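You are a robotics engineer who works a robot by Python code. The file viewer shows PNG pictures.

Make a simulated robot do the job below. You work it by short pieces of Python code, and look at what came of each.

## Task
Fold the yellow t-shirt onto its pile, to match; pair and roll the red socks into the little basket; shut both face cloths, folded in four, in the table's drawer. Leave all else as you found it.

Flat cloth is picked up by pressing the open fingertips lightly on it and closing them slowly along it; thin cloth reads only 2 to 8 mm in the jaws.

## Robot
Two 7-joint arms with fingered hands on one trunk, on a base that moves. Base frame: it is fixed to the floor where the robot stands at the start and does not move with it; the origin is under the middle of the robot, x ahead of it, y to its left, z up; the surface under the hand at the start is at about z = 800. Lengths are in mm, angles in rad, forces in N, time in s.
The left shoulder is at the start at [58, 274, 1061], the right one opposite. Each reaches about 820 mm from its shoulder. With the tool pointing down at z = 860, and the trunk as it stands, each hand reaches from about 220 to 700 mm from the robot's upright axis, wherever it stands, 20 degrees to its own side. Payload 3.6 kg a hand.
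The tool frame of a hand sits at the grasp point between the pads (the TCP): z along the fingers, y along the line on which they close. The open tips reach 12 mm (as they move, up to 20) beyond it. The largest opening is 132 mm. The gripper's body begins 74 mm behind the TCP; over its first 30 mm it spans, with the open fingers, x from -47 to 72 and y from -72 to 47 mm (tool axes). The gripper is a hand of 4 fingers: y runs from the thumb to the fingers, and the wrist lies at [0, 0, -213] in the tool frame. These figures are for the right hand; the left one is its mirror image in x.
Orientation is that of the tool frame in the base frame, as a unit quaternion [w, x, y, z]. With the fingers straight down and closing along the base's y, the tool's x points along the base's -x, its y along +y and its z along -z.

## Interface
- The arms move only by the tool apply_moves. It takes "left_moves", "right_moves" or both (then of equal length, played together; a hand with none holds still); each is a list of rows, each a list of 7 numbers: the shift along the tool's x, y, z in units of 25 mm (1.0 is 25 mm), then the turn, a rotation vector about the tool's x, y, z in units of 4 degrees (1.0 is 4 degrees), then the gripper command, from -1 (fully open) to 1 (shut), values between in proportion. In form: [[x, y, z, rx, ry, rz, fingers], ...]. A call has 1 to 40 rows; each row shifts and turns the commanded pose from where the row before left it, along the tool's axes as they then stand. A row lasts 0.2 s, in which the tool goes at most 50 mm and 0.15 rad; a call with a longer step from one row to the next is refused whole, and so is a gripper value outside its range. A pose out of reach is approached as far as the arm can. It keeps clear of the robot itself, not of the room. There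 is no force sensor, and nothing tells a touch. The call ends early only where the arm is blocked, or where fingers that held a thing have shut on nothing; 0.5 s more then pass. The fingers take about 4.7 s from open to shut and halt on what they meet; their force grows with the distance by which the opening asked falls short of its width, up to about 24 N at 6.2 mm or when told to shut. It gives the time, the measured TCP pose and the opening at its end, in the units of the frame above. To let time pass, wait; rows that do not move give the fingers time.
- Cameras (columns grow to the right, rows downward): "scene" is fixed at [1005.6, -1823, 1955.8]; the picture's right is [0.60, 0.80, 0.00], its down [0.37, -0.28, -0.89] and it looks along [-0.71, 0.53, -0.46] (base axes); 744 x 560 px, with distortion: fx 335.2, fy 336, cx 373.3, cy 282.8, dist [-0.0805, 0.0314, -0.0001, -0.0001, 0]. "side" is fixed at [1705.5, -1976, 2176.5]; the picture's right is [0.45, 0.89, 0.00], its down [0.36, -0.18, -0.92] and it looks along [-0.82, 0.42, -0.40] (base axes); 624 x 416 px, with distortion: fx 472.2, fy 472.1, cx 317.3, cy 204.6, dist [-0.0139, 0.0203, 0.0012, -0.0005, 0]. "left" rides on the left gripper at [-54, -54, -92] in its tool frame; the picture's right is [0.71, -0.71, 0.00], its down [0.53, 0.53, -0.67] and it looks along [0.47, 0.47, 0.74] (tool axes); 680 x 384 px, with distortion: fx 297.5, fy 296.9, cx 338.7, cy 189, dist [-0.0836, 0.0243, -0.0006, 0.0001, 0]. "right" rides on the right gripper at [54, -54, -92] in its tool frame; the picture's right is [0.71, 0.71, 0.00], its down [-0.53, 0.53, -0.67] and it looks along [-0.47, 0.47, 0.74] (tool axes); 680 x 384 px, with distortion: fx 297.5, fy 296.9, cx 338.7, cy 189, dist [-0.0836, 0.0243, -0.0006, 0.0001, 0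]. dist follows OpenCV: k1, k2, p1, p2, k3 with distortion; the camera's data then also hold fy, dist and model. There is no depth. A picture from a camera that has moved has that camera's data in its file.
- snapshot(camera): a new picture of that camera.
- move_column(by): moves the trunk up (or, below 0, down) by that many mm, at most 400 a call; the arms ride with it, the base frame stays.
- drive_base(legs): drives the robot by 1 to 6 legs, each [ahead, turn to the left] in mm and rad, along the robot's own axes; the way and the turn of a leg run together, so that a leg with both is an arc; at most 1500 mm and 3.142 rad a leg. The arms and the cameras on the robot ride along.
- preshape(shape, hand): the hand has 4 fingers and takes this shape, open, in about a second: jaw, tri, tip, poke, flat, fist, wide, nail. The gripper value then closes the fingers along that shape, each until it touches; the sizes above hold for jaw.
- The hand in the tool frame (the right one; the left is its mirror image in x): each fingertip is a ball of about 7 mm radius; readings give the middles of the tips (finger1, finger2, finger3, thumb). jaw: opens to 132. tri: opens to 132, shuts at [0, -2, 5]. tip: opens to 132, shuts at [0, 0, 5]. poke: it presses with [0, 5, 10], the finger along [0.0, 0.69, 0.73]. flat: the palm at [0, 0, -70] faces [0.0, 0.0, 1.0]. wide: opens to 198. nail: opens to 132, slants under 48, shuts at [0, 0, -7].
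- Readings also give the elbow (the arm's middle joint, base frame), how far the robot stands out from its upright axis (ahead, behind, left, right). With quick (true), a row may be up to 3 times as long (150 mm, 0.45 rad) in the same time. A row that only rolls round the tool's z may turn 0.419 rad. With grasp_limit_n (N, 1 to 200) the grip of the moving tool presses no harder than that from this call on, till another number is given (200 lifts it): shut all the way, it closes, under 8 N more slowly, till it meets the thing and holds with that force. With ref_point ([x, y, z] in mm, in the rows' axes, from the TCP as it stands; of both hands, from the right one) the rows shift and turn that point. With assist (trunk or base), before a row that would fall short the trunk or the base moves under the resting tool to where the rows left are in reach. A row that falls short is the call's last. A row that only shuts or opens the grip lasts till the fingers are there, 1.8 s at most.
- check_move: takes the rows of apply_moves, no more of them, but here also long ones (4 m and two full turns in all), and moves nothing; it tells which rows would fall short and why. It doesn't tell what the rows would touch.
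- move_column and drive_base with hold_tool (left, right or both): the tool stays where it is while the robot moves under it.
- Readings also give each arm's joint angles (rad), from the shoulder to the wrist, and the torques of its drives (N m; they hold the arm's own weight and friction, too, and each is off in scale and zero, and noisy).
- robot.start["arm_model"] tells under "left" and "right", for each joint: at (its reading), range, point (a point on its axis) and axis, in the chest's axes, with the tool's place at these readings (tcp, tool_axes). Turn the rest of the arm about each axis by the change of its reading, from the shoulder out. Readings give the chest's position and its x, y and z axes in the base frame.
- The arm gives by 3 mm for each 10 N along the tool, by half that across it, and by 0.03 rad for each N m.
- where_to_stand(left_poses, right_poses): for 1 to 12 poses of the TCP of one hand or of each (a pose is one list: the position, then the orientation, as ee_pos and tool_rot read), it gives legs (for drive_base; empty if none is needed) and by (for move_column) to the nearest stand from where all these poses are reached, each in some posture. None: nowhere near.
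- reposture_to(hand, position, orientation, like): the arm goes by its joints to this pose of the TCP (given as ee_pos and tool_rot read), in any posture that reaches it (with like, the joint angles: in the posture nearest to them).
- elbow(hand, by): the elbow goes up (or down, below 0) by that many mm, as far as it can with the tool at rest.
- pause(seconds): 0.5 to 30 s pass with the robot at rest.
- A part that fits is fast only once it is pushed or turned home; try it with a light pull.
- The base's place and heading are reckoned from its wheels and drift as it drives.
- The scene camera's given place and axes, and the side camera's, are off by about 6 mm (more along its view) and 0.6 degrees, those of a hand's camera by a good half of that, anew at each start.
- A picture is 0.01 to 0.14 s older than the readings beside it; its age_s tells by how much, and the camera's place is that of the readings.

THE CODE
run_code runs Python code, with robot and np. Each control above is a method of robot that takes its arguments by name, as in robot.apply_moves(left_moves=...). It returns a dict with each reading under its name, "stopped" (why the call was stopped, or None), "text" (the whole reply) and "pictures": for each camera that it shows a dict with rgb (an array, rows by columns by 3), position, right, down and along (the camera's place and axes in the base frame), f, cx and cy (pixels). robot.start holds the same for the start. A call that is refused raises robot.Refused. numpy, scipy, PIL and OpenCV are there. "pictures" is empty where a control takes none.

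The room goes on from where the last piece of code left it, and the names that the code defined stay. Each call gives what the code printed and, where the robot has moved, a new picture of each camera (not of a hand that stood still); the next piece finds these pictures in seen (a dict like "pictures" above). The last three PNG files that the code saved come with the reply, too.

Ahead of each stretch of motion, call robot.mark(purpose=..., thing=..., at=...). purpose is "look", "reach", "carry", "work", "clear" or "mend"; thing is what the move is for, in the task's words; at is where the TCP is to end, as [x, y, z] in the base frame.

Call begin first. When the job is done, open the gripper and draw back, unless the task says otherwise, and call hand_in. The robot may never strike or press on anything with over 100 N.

Request:
begin()

```text
The code runs in /workdir/runs/start0.
time: 0.0
left_ee_pos: [420.4, -21.9, 1003.2]
left_tool_rot: [-0.003, 0.0, 1.0, -0.002]
left_opening: 131.9
left_shape: jaw
left_fingertips: [[-72.5, 0.3, 4.9], [-0.2, 72.9, 4.2], [73.2, 0.9, 5.3], [-0.6, -73.1, 4.7]]
left_joint angles: [2.077, 0.487, -1.36, 1.422, -1.117, 1.604, -0.188]
left_joint torques: [13.31, 4.57, 4.64, -1.81, -0.04, -0.09, -0.03]
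left_elbow: [340.9, 255.9, 1194.9]
right_ee_pos: [308.5, -371.8, 911.6]
right_tool_rot: [0.003, -0.003, 1.0, 0.0]
right_opening: 131.9
right_shape: jaw
right_fingertips: [[72.0, 0.8, 5.0], [0.3, 72.5, 5.4], [-72.1, -0.4, 4.7], [-0.1, -73.3, 4.5]]
right_joint angles: [0.564, 1.621, -0.129, 2.346, -1.295, 1.742, 2.517]
right_joint torques: [5.12, 8.8, 4.1, -1.21, -0.08, 0.11, -0.06]
right_elbow: [120.0, -584.9, 1067.9]
trunk travel left (down, up): [-311.0, 364.0]
robot x, y, heading: [-1.7, 1.6, 0.002]
stands out: [500.0, 250.0, 340.0, 650.0]
chest position: [19.3, -0.1, 1034.0]
chest axes: [[0.9961, 0.0, -0.088], [0.0, 1.0, 0.0001], [0.088, -0.0001, 0.9961]]
at 0 s; pictures: scene, right, left, side
```

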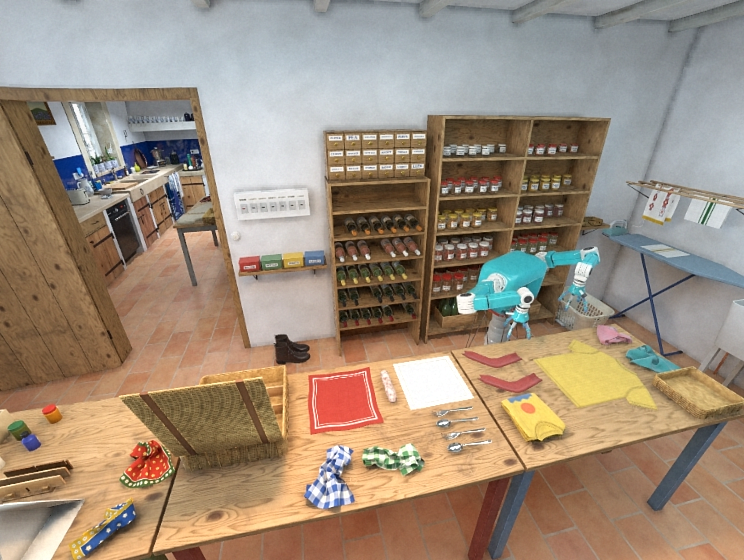

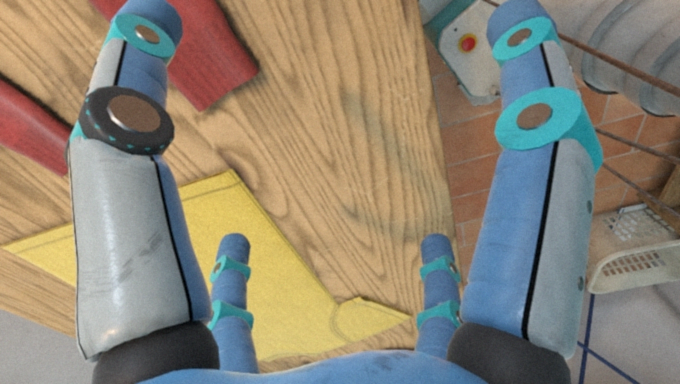

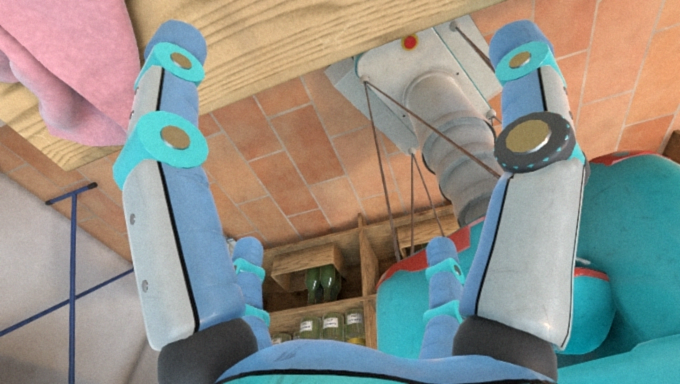

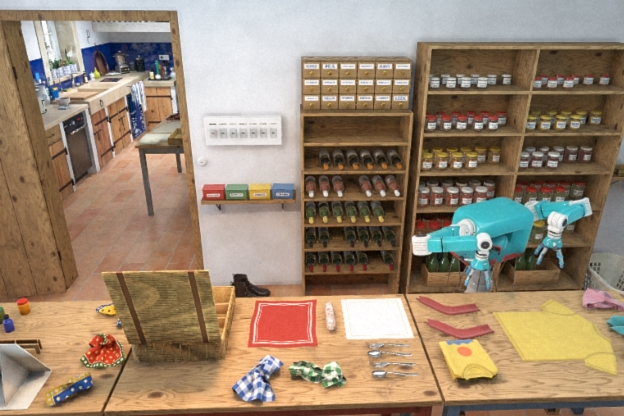

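```python
import numpy as np, cv2, json
from PIL import Image
st=robot.start
print(st.keys())
for k,v in st['pictures'].items():
    print(k,{a:(b if a!='rgb' else b.shape) for a,b in v.items()})
print(json.dumps(st['arm_model'],default=lambda x: np.array(x).tolist()))
print([m for m in dir(robot) if not m.startswith('_')])
def crop(rgb,x0,y0,x1,y1,s,name):
    im=cv2.resize(np.array(rgb)[y0:y1,x0:x1],None,fx=s,fy=s,interpolation=cv2.INTER_CUBIC)
    Image.fromarray(im).save(name)
crop(st['pictures']['scene']['rgb'],440,290,744,490,4,'a.png')
crop(st['pictures']['scene']['rgb'],270,320,540,540,4,'b.png')
crop(st['pictures']['side']['rgb'],320,250,624,416,4,'c.png')
```

```text
dict_keys(['stopped', 'text', 'time', 'left_ee_pos', 'left_tool_rot', 'left_opening', 'left_shape', 'left_fingertips', 'left_joint angles', 'left_joint torques', 'left_elbow', 'right_ee_pos', 'right_tool_rot', 'right_opening', 'right_shape', 'right_fingertips', 'right_joint angles', 'right_joint torques', 'right_elbow', 'trunk travel left (down, up)', 'robot x, y, heading', 'stands out', 'chest position', 'chest axes', 'pictures', 'arm_model'])
scene {'position': array([ 1005.6, -1823. ,  1955.8]), 'right': array([0.5983, 0.8013, 0.    ]), 'down': array([ 0.3721, -0.2778, -0.8857]), 'along': array([-0.7097,  0.5299, -0.4643]), 'f': 335.2, 'cx': 373.3, 'cy': 282.8, 'fy': 336.0, 'dist': array([-0.0805,  0.0314, -0.0001, -0.0001,  0.    ]), 'model': 'radial', 'age_s': 0.065, 'rgb': (560, 744, 3)}
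right {'position': array([ 254.6, -426.6, 1003. ]), 'right': array([-0.7114,  0.7028, -0.0055]), 'down': array([0.5182, 0.5297, 0.6714]), 'along': array([ 0.4748,  0.4748, -0.741 ]), 'f': 297.5, 'cx': 338.7, 'cy': 189.0, 'fy': 296.9, 'dist': array([-0.0836,  0.0243, -0.0006,  0.0001,  0.    ]), 'model': 'radial', 'age_s': 0.042, 'rgb': (384, 680, 3)}
left {'position': array([ 475. ,  -75.2, 1095.7]), 'right': array([-0.7064, -0.7078,  0.0054]), 'down': array([-0.5231,  0.5272,  0.6696]), 'along': array([-0.4768,  0.4702, -0.7427]), 'f': 297.5, 'cx': 338.7, 'cy': 189.0, 'fy': 296.9, 'dist': array([-0.0836,  0.0243, -0.0006,  0.0001,  0.    ]), 'model': 'radial', 'age_s': 0.047, 'rgb': (384, 680, 3)}
side {'position': array([ 1705.5, -1976. ,  2176.5]), 'right': array([0.4532, 0.8914, 0.    ]), 'down': array([ 0.3554, -0.1807, -0.9171]), 'along': array([-0.8175,  0.4156, -0.3987]), 'f': 472.2, 'cx': 317.3, 'cy': 204.6, 'fy': 472.1, 'dist': array([-0.0139,  0.0203,  0.0012, -0.0005,  0.    ]), 'model': 'radial', 'age_s': 0.072, 'rgb': (416, 624, 3)}
{"left": {"at": [2.07764, 0.4873, -1.36014, 1.42209, -1.11649, 1.60378, -0.18815], "range": [[-1.15192, 2.96706], [-0.40143, 2.56563], [-2.56563, 2.56563], [0.03491, 2.51327], [-2.86234, 2.86234], [-2.00713, 2.00713], [-3.00197, 3.00197]], "point": [[19.0, 214.6, 1.4], [36.6, 273.8, 30.0], [116.9, 277.3, 77.8], [306.1, 256.3, 188.8], [347.6, 171.2, 208.4], [383.7, -21.1, 218.4], [388.2, -21.2, 163.6]], "axis": [[0.0002, -0.9554, -0.2955], [-0.4861, -0.2583, 0.8348], [-0.8586, -0.0369, -0.5114], [0.5095, 0.0507, -0.859], [-0.1842, 0.9816, -0.0513], [0.9789, 0.1879, 0.0808], [-0.0828, 0.0029, 0.9966]], "slides": [false, false, false, false, false, false, false], "tcp": [401.3, -21.7, 6.3], "tool_axes": [[-0.9966, -0.0008, -0.0828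], [-0.0006, 1.0, -0.003], [0.0828, -0.0029, -0.9966]]}, "right": {"at": [0.56322, 1.62089, -0.12863, 2.34625, -1.29469, 1.74131, 2.51624], "range": [[-1.15192, 2.96706], [-0.40143, 2.56563], [-2.56563, 2.56563], [0.03491, 2.51327], [-2.86234, 2.86234], [-2.00713, 2.00713], [-3.00197, 3.00197]], "point": [[19.0, -214.5, 1.5], [29.8, -281.6, 4.4], [42.1, -374.1, 12.5], [97.3, -585.2, 43.1], [169.5, -528.6, 73.5], [278.0, -371.4, 117.1], [283.2, -371.5, 62.3]], "axis": [[-0.0002, -0.9553, 0.2956], [-0.8451, -0.1578, -0.5108], [0.132, -0.9875, 0.0867], [-0.4053, 0.0261, 0.9138], [0.5536, 0.8025, 0.2226], [-0.8105, 0.5806, -0.0777], [0.0949, -0.0008, -0.9955]], "slides": [false, false, false, false, false, false, false], "tcp": [298.2, -371.6, -94.9], "tool_axes": [[-0.9955, -0.0059, -0.0949], [-0.0058, 1.0, -0.0014], [0.0949, -0.0008, -0.9955]]}}
['Refused', 'start']
at 0 s; pictures: a.png, b.png, c.png
```

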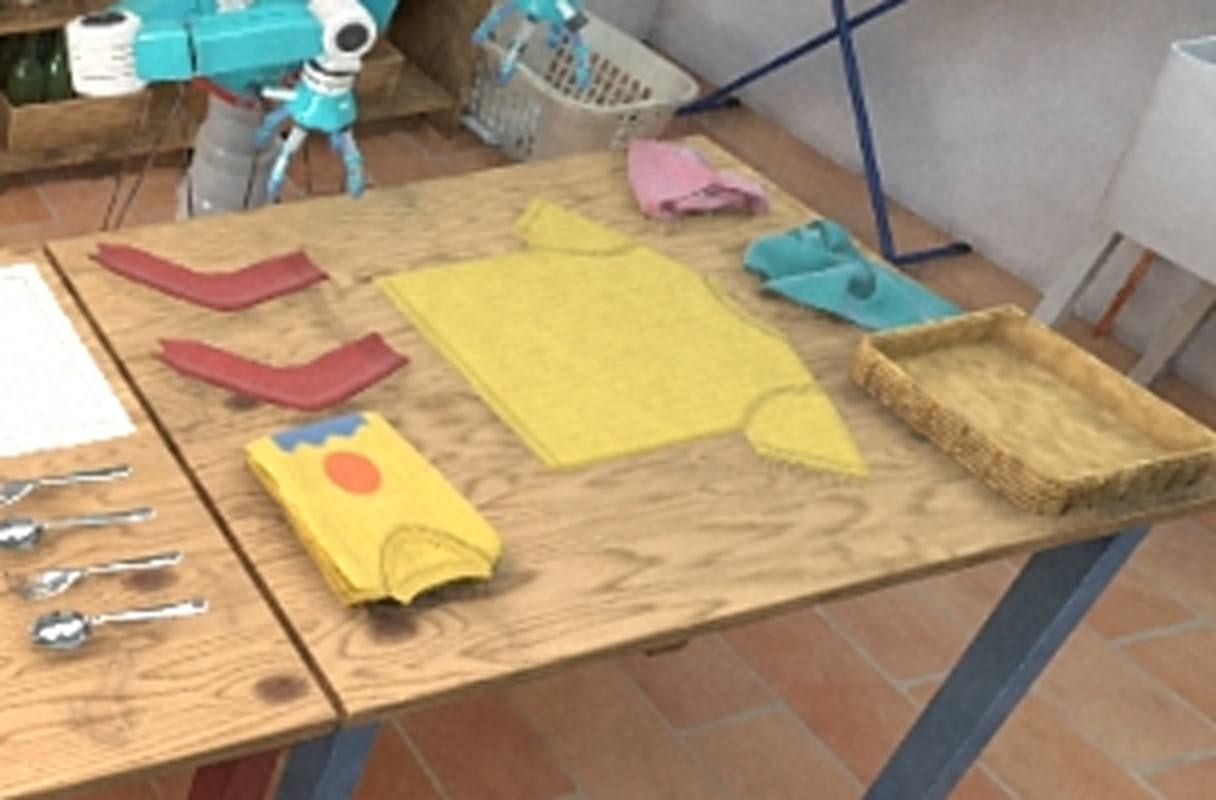

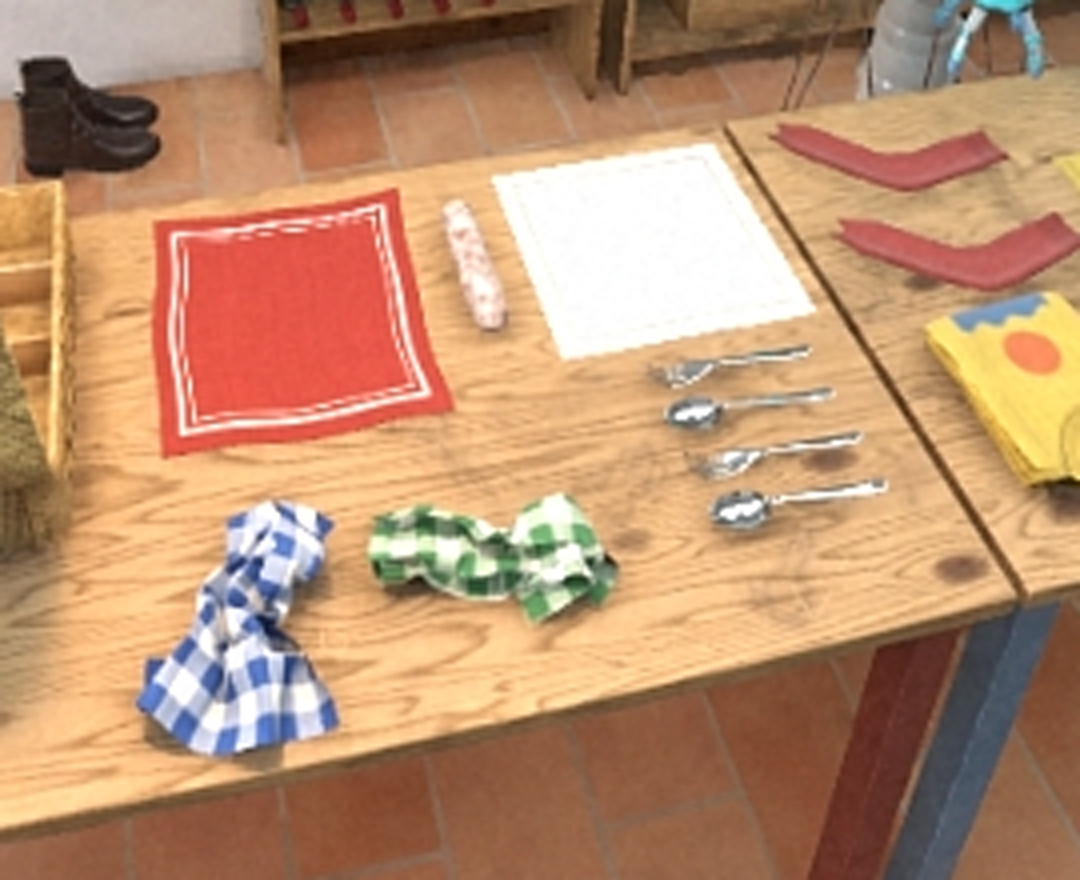

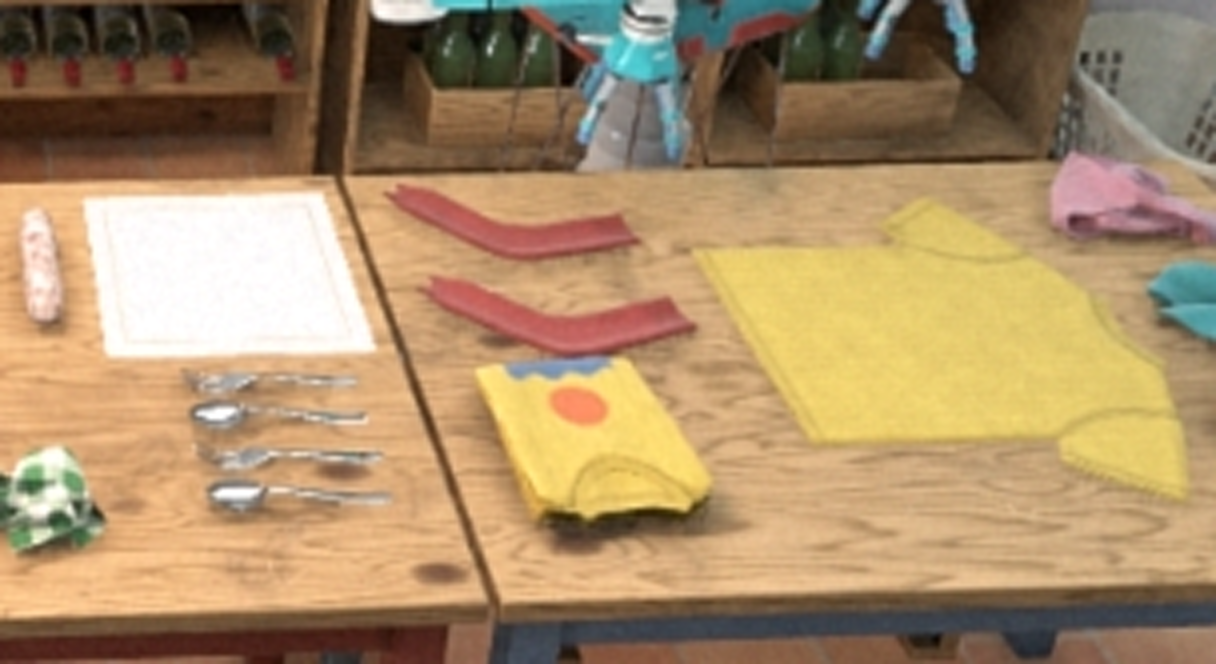

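```python
def K(p): return np.array([[p['f'],0,p['cx']],[0,p.get('fy',p['f']),p['cy']],[0,0,1.]])
def RC(p):
    R=np.array([p['right'],p['down'],p['along']],float)
    U,S,Vt=np.linalg.svd(R); return U@Vt
def proj(p,X):
    X=np.asarray(X,float); sh=X.shape[:-1]
    c=(X.reshape(-1,3)-p['position'])@RC(p).T
    x=c[:,0]/c[:,2]; y=c[:,1]/c[:,2]; k1,k2,p1,p2,k3=p['dist']; r2=x*x+y*y
    d=1+k1*r2+k2*r2*r2+k3*r2**3
    xd=x*d+2*p1*x*y+p2*(r2+2*x*x); yd=y*d+p1*(r2+2*y*y)+2*p2*x*y
    uv=np.stack([p['f']*xd+p['cx'],p['fy']*yd+p['cy']],-1); uv[c[:,2]<=1]=-1e4
    return uv.reshape(sh+(2,))
def ray(p,u,v):
    xy=cv2.undistortPointsIter(np.array([[[u,v]]],float),K(p),np.array(p['dist'],float),None,None,(3,100,1e-9))[0,0]
    d=RC(p).T@np.array([xy[0],xy[1],1]); return d/np.linalg.norm(d)
def hit(p,u,v,z=800):
    d=ray(p,u,v); return p['position']+d*(z-p['position'][2])/d[2]
def tri(obs):
    A=np.zeros((3,3));b=np.zeros(3)
    for p,u,v in obs:
        d=ray(p,u,v);M=np.eye(3)-np.outer(d,d);A+=M;b+=M@p['position']
    X=np.linalg.solve(A,b)
    return X,[np.linalg.norm(np.cross(X-p['position'],ray(p,u,v))) for p,u,v in obs]
S0=st['pictures']
sc=S0['scene'];sd=S0['side']
def A(u,v): return (440+(u+.5)/4-.5,290+(v+.5)/4-.5)
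def C(u,v): return (320+(u+.5)/4-.5,250+(v+.5)/4-.5)
for n,a,c in [('hem near',(376,279),(694,252)),('hem far',(553,470),(813,442)),('sleeve far tip',(867,477),(1186,499)),('sleeve near',(538,198),(925,198)),('tbl near R',(47,245),(340,175)),('tbl far R',(345,715),(497,605))]:
    print(n,tri([(sc,*A(*a)),(sd,*C(*c))]),hit(sc,*A(*a)),hit(sd,*C(*c)))
for n,a in [('near L',(700,134)),('far edge',(1100,525))]: print(n,hit(sc,*A(*a)))
```

```text
hem near (array([ 466.89172032, -428.96217525,  854.66297499]), [np.float64(8.040426177509342), np.float64(8.040426177509447)]) [ 435.51063368 -346.23977501  800.        ] [ 423.23010409 -377.61252734  800.        ]
hem far (array([ 747.93794716, -552.94661703,  847.90724636]), [np.float64(7.756160461151609), np.float64(7.756160461151181)]) [ 734.34293906 -485.75112925  800.        ] [ 718.80213101 -513.24646335  800.        ]
sleeve far tip (array([ 963.01405158, -284.4871014 ,  840.49481444]), [np.float64(7.392442055069181), np.float64(7.392442055068942)]) [ 960.08111818 -215.65133725  800.        ] [ 945.03273698 -245.29916568  800.        ]
sleeve near (array([ 518.77400513, -105.10186516,  859.9280071 ]), [np.float64(8.22820305453527), np.float64(8.228203054535072)]) [487.21433653   4.77862816 800.        ] [472.93211794 -34.48537458 800.        ]
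tbl near R (array([ 186.58142233, -727.82731759,  879.88961969]), [np.float64(5.3502698618142706), np.float64(5.3502698618144455)]) [ 121.83414611 -638.34114019  800.        ] [  98.59918641 -658.70231076  800.        ]
tbl far R (array([ 759.5523829 , -968.97295753,  834.93493609]), [np.float64(8.090698988234518), np.float64(8.09069898823497)]) [ 750.36797579 -931.83122296  800.        ] [ 738.89036215 -953.07799614  800.        ]
near L [570.173057   376.99408124 800.        ]
far edge [1133.93596535  -92.47482968  800.        ]
at 0 s; pictures: none, as the robot has not moved
```

```python
TH=np.radians(-23.8)
def Rz(a): return np.array([[np.cos(a),-np.sin(a),0],[np.sin(a),np.cos(a),0],[0,0,1.]])
def T2B(P): return np.asarray(P,float)@Rz(TH).T
def B2T(P): return np.asarray(P,float)@Rz(TH)
def ortho(p,u0,u1,v0,v1,s=1.0,z=800,grid=50,name=None,f=None):
    # picture: up = +u (away from robot), left = +v
    us=np.arange(u1,u0,-1/s); vs=np.arange(v1,v0,-1/s)
    V,U=np.meshgrid(vs,us)
    X=(f or T2B)(np.stack([U,V,np.full_like(U,z)],-1))
    uv=proj(p,X).astype(np.float32)
    im=cv2.remap(np.ascontiguousarray(p['rgb']),uv[...,0],uv[...,1],cv2.INTER_CUBIC)
    if grid:
        o=im.copy()
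        for u in range(int(np.ceil(u0/grid))*grid,int(u1)+1,grid):
            y=int(round((u1-u)*s)); cv2.line(o,(0,y),(im.shape[1],y),(0,0,0),1)
        for v in range(int(np.ceil(v0/grid))*grid,int(v1)+1,grid):
            x=int(round((v1-v)*s)); cv2.line(o,(x,0),(x,im.shape[0]),(0,0,0),1)
        im=cv2.addWeighted(im,0.78,o,0.22,0)
        for u in range(int(np.ceil(u0/grid))*grid,int(u1)+1,grid):
            y=int(round((u1-u)*s)); cv2.putText(im,str(u),(1,y-2),0,0.4,(0,0,255),1)
        for v in range(int(np.ceil(v0/grid))*grid,int(v1)+1,grid):
            x=int(round((v1-v)*s)); cv2.putText(im,str(v),(x+1,10),0,0.36,(0,0,255),1)
    if name: Image.fromarray(im).save(name)
    return im
ortho(sc,300,1150,-650,700,1,name='a.png');ortho(sd,300,1150,-650,700,1,name='b.png');ortho(S0['right'],300,1150,-650,700,1,name='c.png');
```

```text
at 0 s; pictures: a.png, b.png, c.png
```

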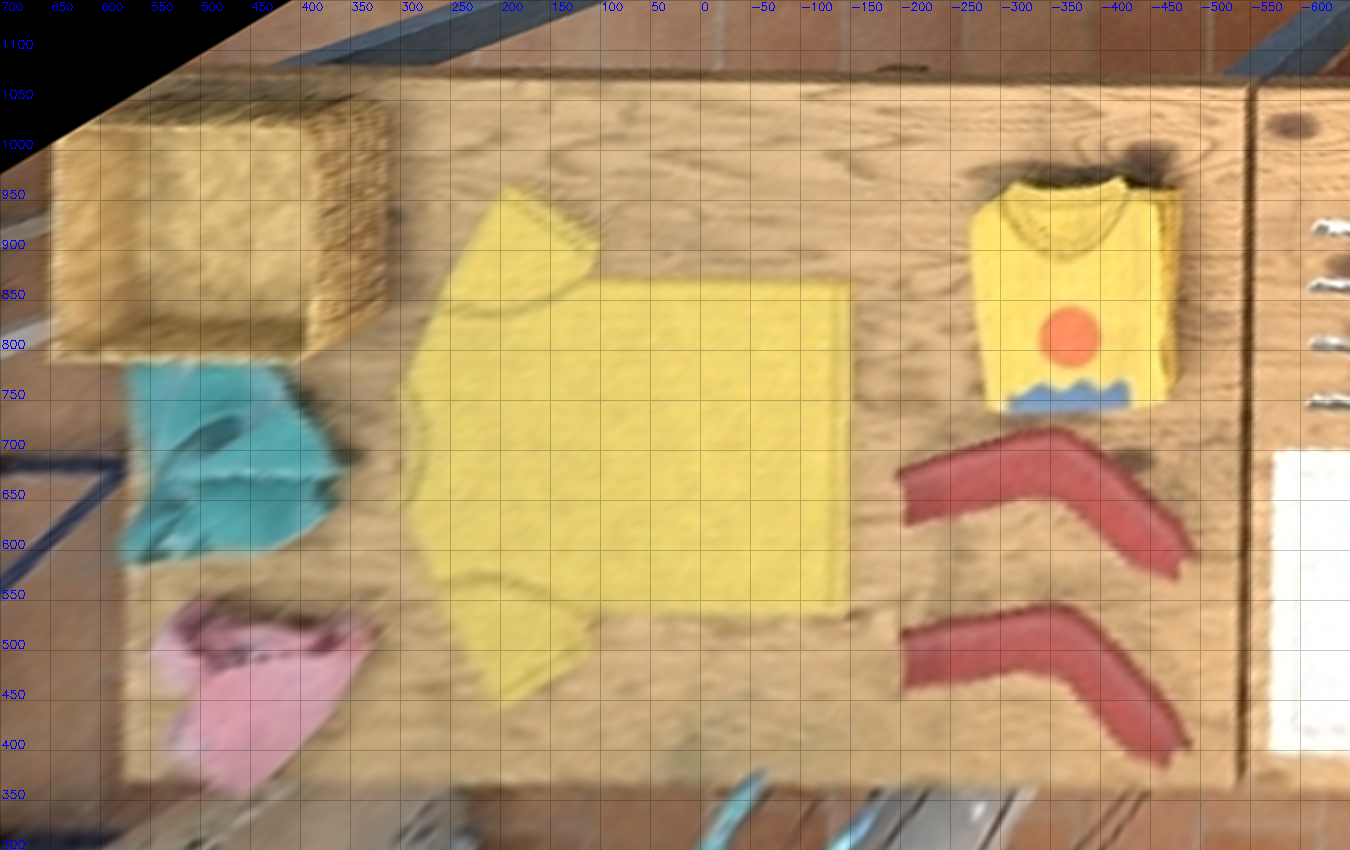

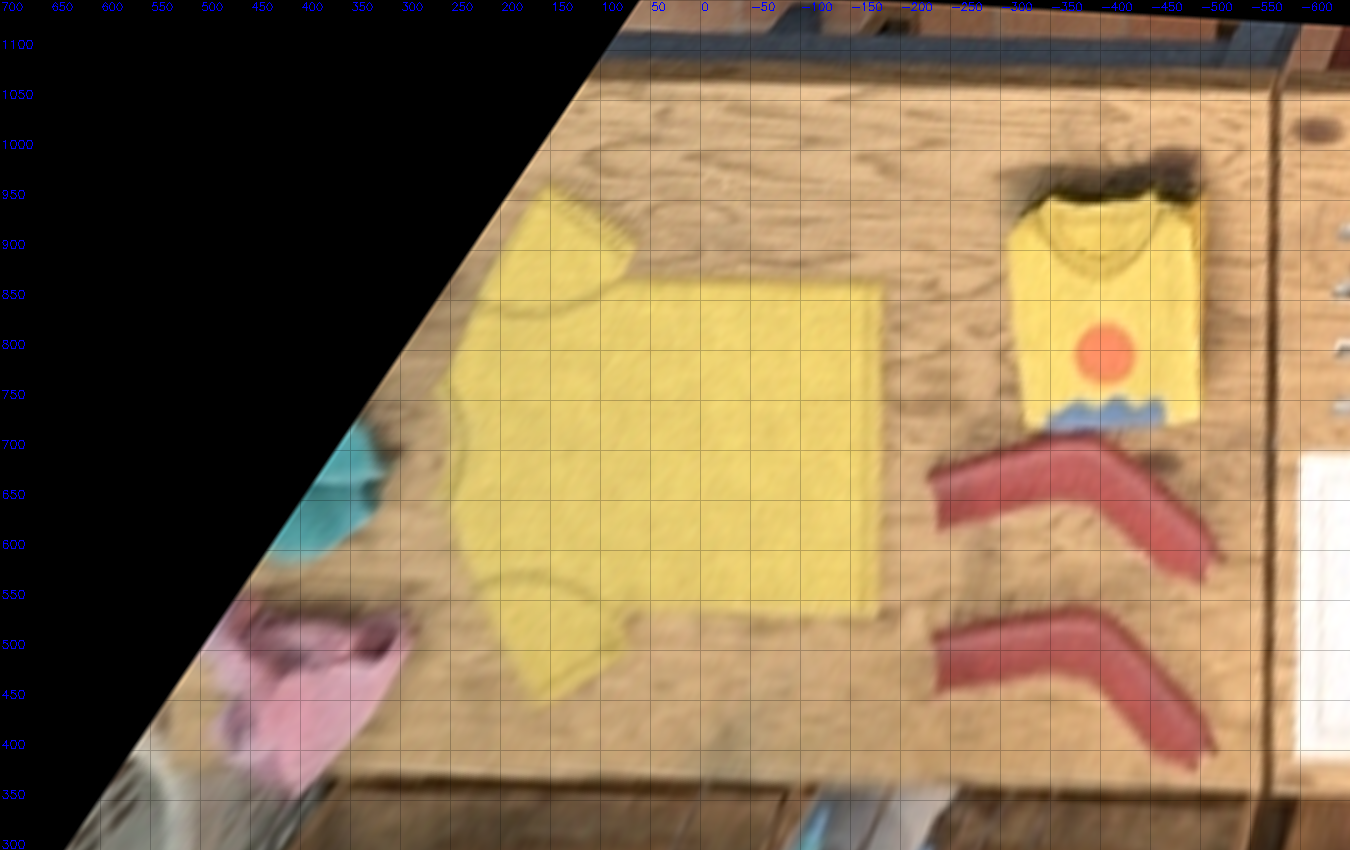

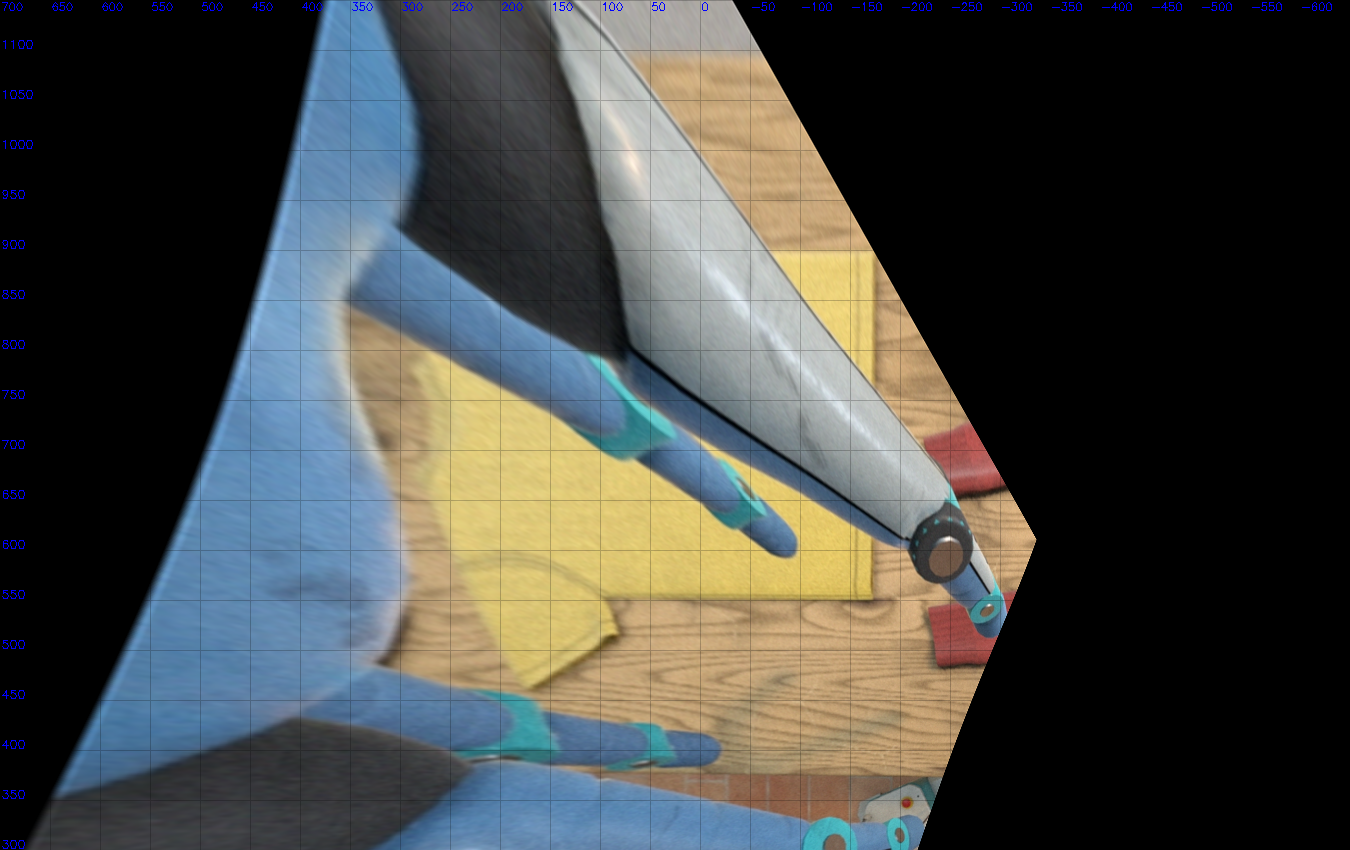

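```python
crop(S0['left']['rgb'],280,0,680,384,3,'a.png')
crop(S0['side']['rgb'],400,180,624,320,5,'b.png')
crop(S0['scene']['rgb'],440,230,630,370,6,'c.png')
L=S0['left']
for n,u,v in [('estop',410,42),('c1',357,75),('c2',470,20),('c3',325,70)]:
    print(n,[hit(L,u,v,z).round() for z in (100,200,300)])
print(tri([(L,410,42),(S0['right'],467,43)]))
from scipy.spatial.transform import Rotation as Rot
def q2R(q): return Rot.from_quat([q[1],q[2],q[3],q[0]]).as_matrix()
def R2q(R):
    q=Rot.from_matrix(R).as_quat(); return [float(q[3]),float(q[0]),float(q[1]),float(q[2])]
DOWN=np.diag([-1.,1,-1])
def pose(P,R): return [float(x) for x in T2B(P)]+R2q(Rz(TH)@R)
for u in (700,800,900,980):
    r=robot.where_to_stand(left_poses=[pose([u,200,810],DOWN)],right_poses=[pose([u,-140,810],DOWN)])
    print(u,r)
```

```text
estop [array([120., -48., 100.]), array([156., -51., 200.]), array([192., -54., 300.])]
c1 [array([160., 145., 100.]), array([191., 123., 200.]), array([223., 100., 300.])]
c2 [array([  44., -221.,  100.]), array([  88., -206.,  200.]), array([ 131., -192.,  300.])]
c3 [array([248., 209., 100.]), array([271., 180., 200.]), array([293., 152., 300.])]
(array([174.35339614, -54.96440937, 234.75348988]), [np.float64(6.500383884658459), np.float64(6.500383884658555)])
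700 {'stopped': None, 'text': 'legs: [[0.0, -0.321], [237.2, 0.0], [0.0, 0.059]]\nby: 0.0', 'legs': [[0.0, -0.321], [237.2, 0.0], [0.0, 0.059]], 'by': 0.0, 'pictures': {}}
800 {'stopped': None, 'text': 'legs: [[0.0, -0.785], [318.2, 0.0], [0.0, 0.524]]\nby: 0.0', 'legs': [[0.0, -0.785], [318.2, 0.0], [0.0, 0.524]], 'by': 0.0, 'pictures': {}}
900 {'stopped': None, 'text': 'legs: [[0.0, -0.38], [1211.7, 0.0], [0.0, 0.38]]\nby: 0.0', 'legs': [[0.0, -0.38], [1211.7, 0.0], [0.0, 0.38]], 'by': 0.0, 'pictures': {}}
980 {'stopped': None, 'text': 'legs: [[0.0, -0.244], [1236.9, 0.0], [0.0, 0.244]]\nby: 0.0', 'legs': [[0.0, -0.244], [1236.9, 0.0], [0.0, 0.244]], 'by': 0.0, 'pictures': {}}
at 0 s; pictures: scene, side, a.png, b.png, c.png
```

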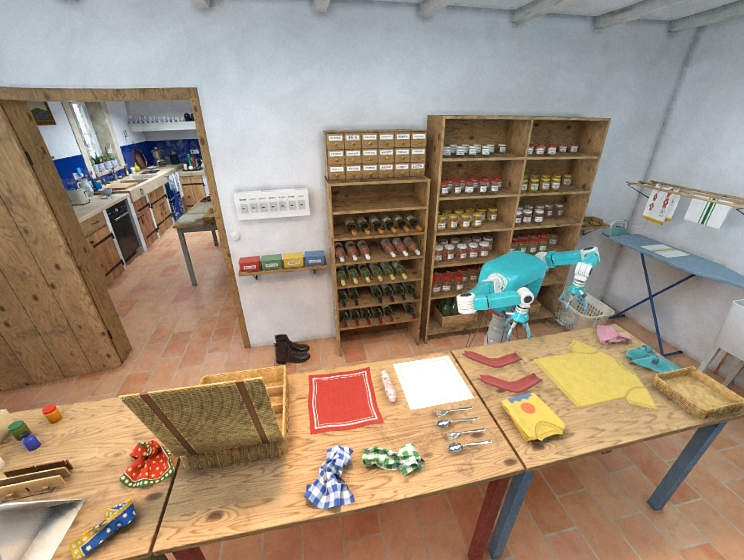

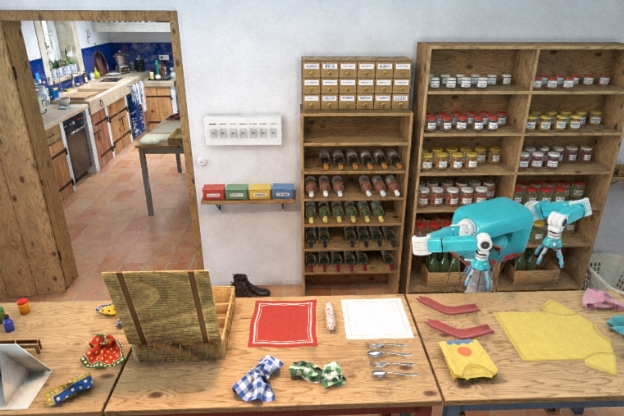

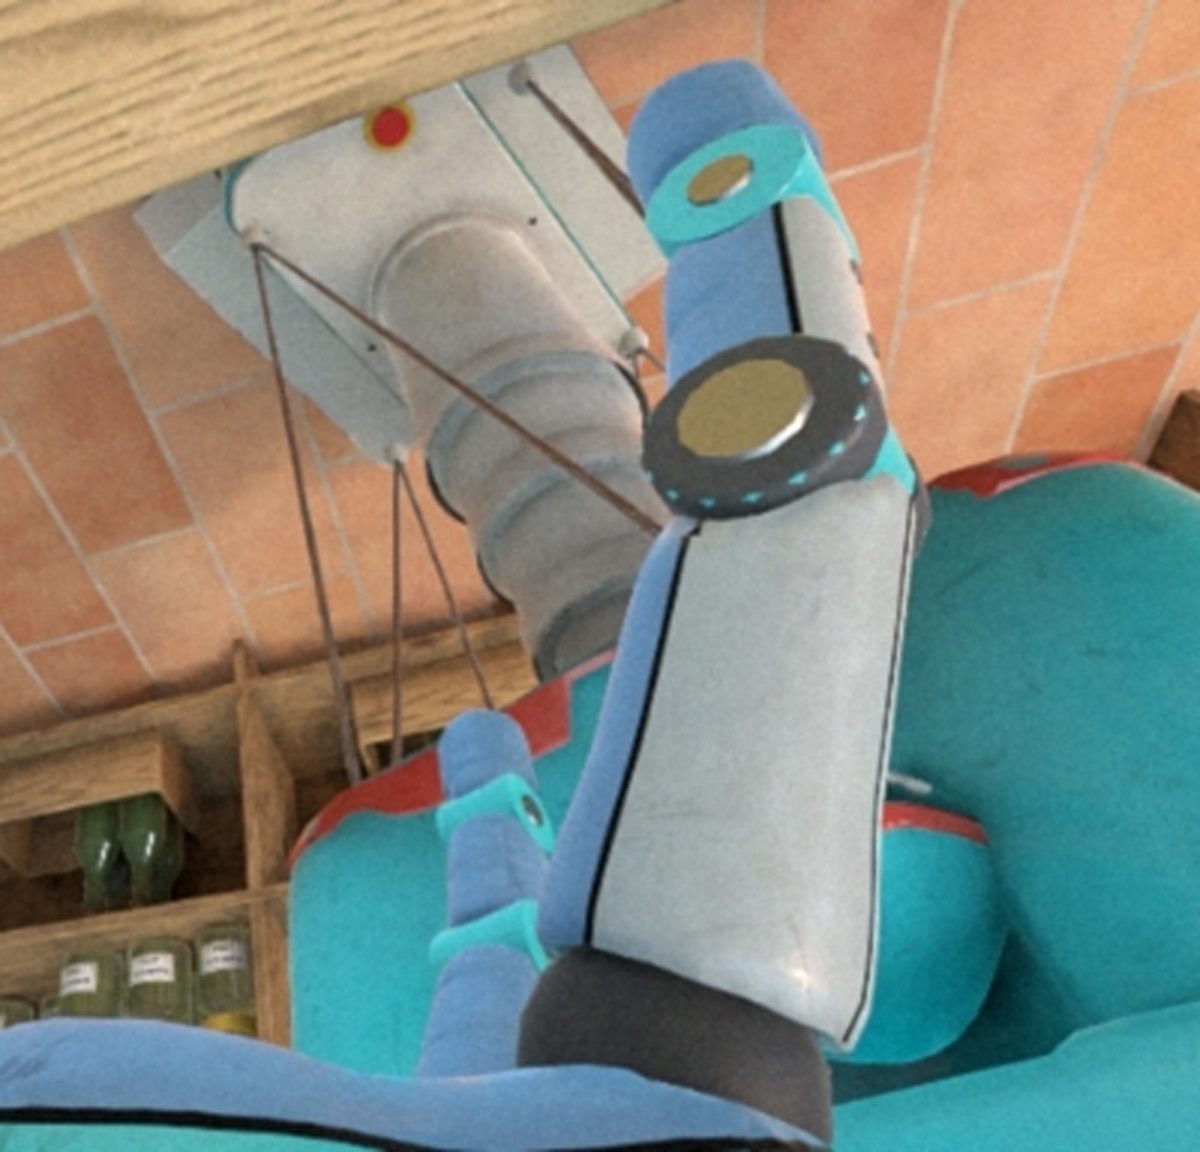

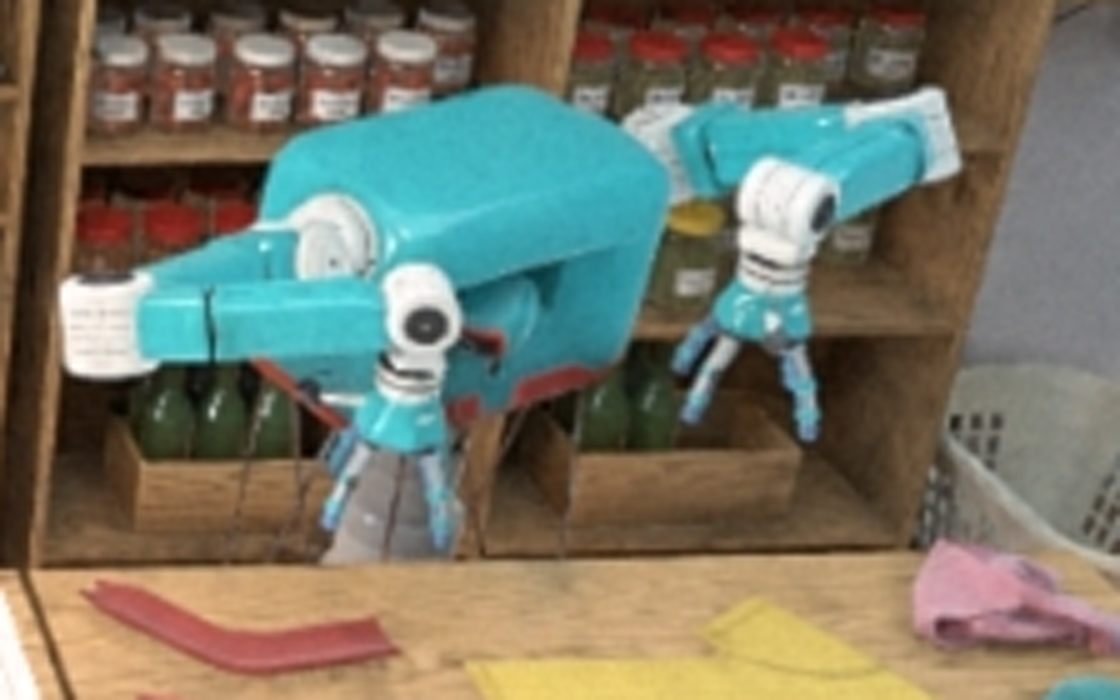

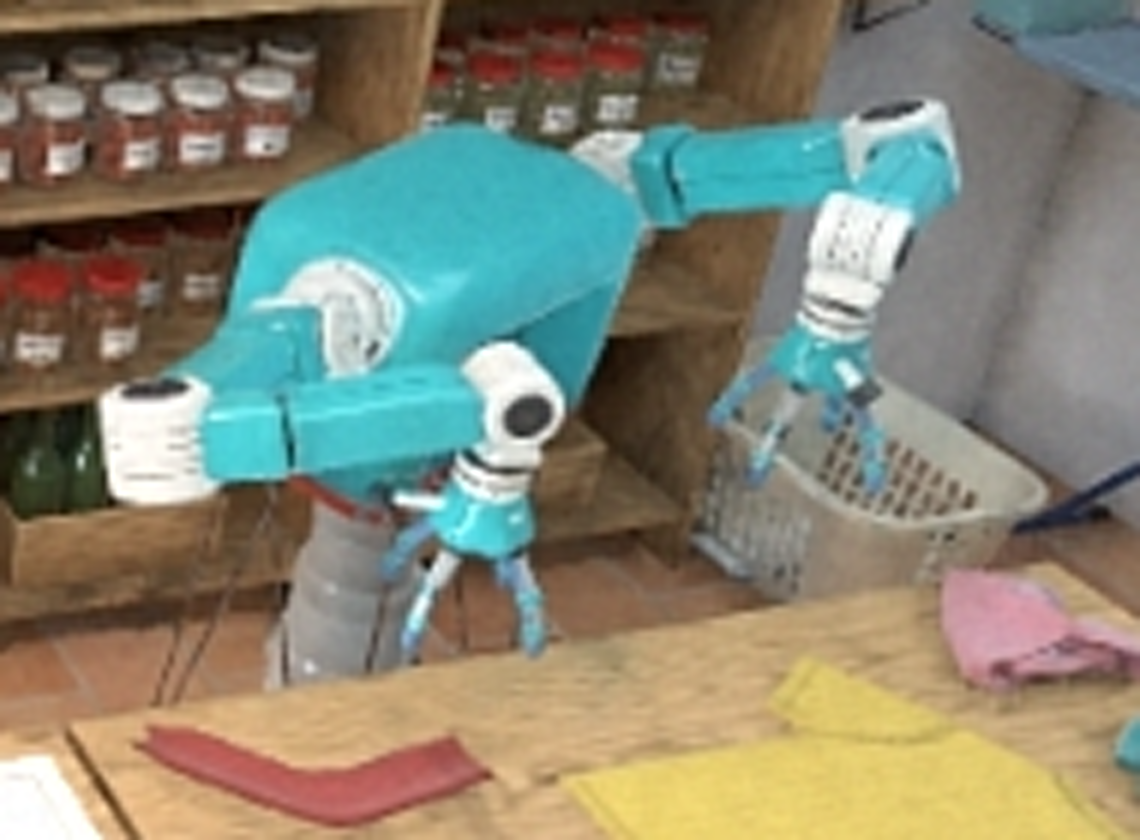

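```python
AM=st['arm_model']
def fk(h,q):
    m=AM[h]; R=np.eye(3); t=np.zeros(3); pts=[];axs=[]
    for i in range(7):
        a=np.array(m['axis'][i]);a=a/np.linalg.norm(a);p=np.array(m['point'][i])
        pts.append(R@p+t);axs.append(R@a)
        Ri=Rot.from_rotvec(a*(q[i]-m['at'][i])).as_matrix()
        t=R@(p-Ri@p)+t; R=R@Ri
    return R@np.array(m['tcp'])+t, R@np.array(m['tool_axes']).T, np.array(pts),np.array(axs)
CH=np.array(st['chest position']);CA=np.array(st['chest axes']).T
for h in ('left','right'):
    p,R,pts,_=fk(h,st[h+'_joint angles']); print(CH+CA@p,(CA@R).round(3)); print((CH+pts@CA.T).round())
from scipy.optimize import least_squares
def ik(h,P,R,q0=None,dz=0,tries=1,w=0.02):
    # P,R in the robot's own frame
    m=AM[h];lo=np.array(m['range'])[:,0]+.03;hi=np.array(m['range'])[:,1]-.03
    Pc=CA.T@(np.array(P)-CH-[0,0,dz]);Rc=CA.T@R;best=None
    for k in range(tries):
        q=np.clip(np.array(m['at'] if q0 is None else q0),lo+1e-3,hi-1e-3) if k==0 else np.random.uniform(lo,hi)
        def f(x):
            p,Rr,_,_=fk(h,x);return np.r_[p-Pc,200*Rot.from_matrix(Rr@Rc.T).as_rotvec(),w*(x-q)]
        s=least_squares(f,q,bounds=(lo,hi),max_nfev=60);e=np.linalg.norm(s.fun[:6])
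        if best is None or e<best[0]:best=(e,s.x)
        if e<1:break
    return best
def Ry(a): return Rot.from_rotvec([0,a,0]).as_matrix()
def Rx(a): return Rot.from_rotvec([a,0,0]).as_matrix()
D=np.radians
for tilt in (0,15,30,45):
  for y in (100,200,280):
    q=None;out=None
    for x in range(560,860,20):
        e,q=ik('left',[x,y,810],Ry(-D(tilt))@DOWN,q)
        if e>2:break
        out=x
    print(tilt,y,out)
```

```text
[ 419.63786385  -21.77977567 1004.7070312 ] [[-1.    -0.001 -0.005]
 [-0.001  1.    -0.003]
 [ 0.005 -0.003 -1.   ]]
[[  38.  214. 1034.]
 [  58.  274. 1061.]
 [ 143.  277. 1101.]
 [ 341.  256. 1195.]
 [ 384.  171. 1211.]
 [ 421.  -21. 1218.]
 [ 420.  -21. 1163.]]
[ 308.08148081 -371.85327674  913.33100055] [[-1.    -0.005  0.007]
 [-0.005  1.    -0.001]
 [-0.007 -0.002 -1.   ]]
[[  38. -215. 1034.]
 [  49. -282. 1036.]
 [  62. -374. 1043.]
 [ 120. -585. 1068.]
 [ 195. -529. 1092.]
 [ 307. -372. 1126.]
 [ 307. -372. 1071.]]
0 100 620
0 200 660
0 280 660
15 100 680
15 200 700
15 280 700
30 100 740
30 200 760
30 280 760
45 100 780
45 200 800
45 280 800
at 0 s; pictures: none, as the robot has not moved
```

```python
def tips(r,h):
    return np.array(r[h+'_ee_pos'])+np.array(r[h+'_fingertips'])@q2R(r[h+'_tool_rot']).T
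def overlay(p,pts,x0,y0,x1,y1,s,name):
    im=cv2.resize(np.array(p['rgb'])[y0:y1,x0:x1],None,fx=s,fy=s,interpolation=cv2.INTER_CUBIC)
    for i,(u,v) in enumerate(proj(p,pts)):
        c=(int((u-x0+.5)*s),int((v-y0+.5)*s)); cv2.circle(im,c,3,(255,0,0),-1); cv2.putText(im,str(i),(c[0]+4,c[1]),0,.5,(255,255,0),1)
    Image.fromarray(im).save(name)
P=np.vstack([tips(st,'left'),tips(st,'right')])
overlay(sc,P,490,270,610,350,10,'a.png');overlay(sd,P,450,225,580,300,10,'b.png');overlay(S0['right'],P[4:],0,0,680,384,2,'c.png')
```

```text
at 0 s; pictures: a.png, b.png, c.png
```

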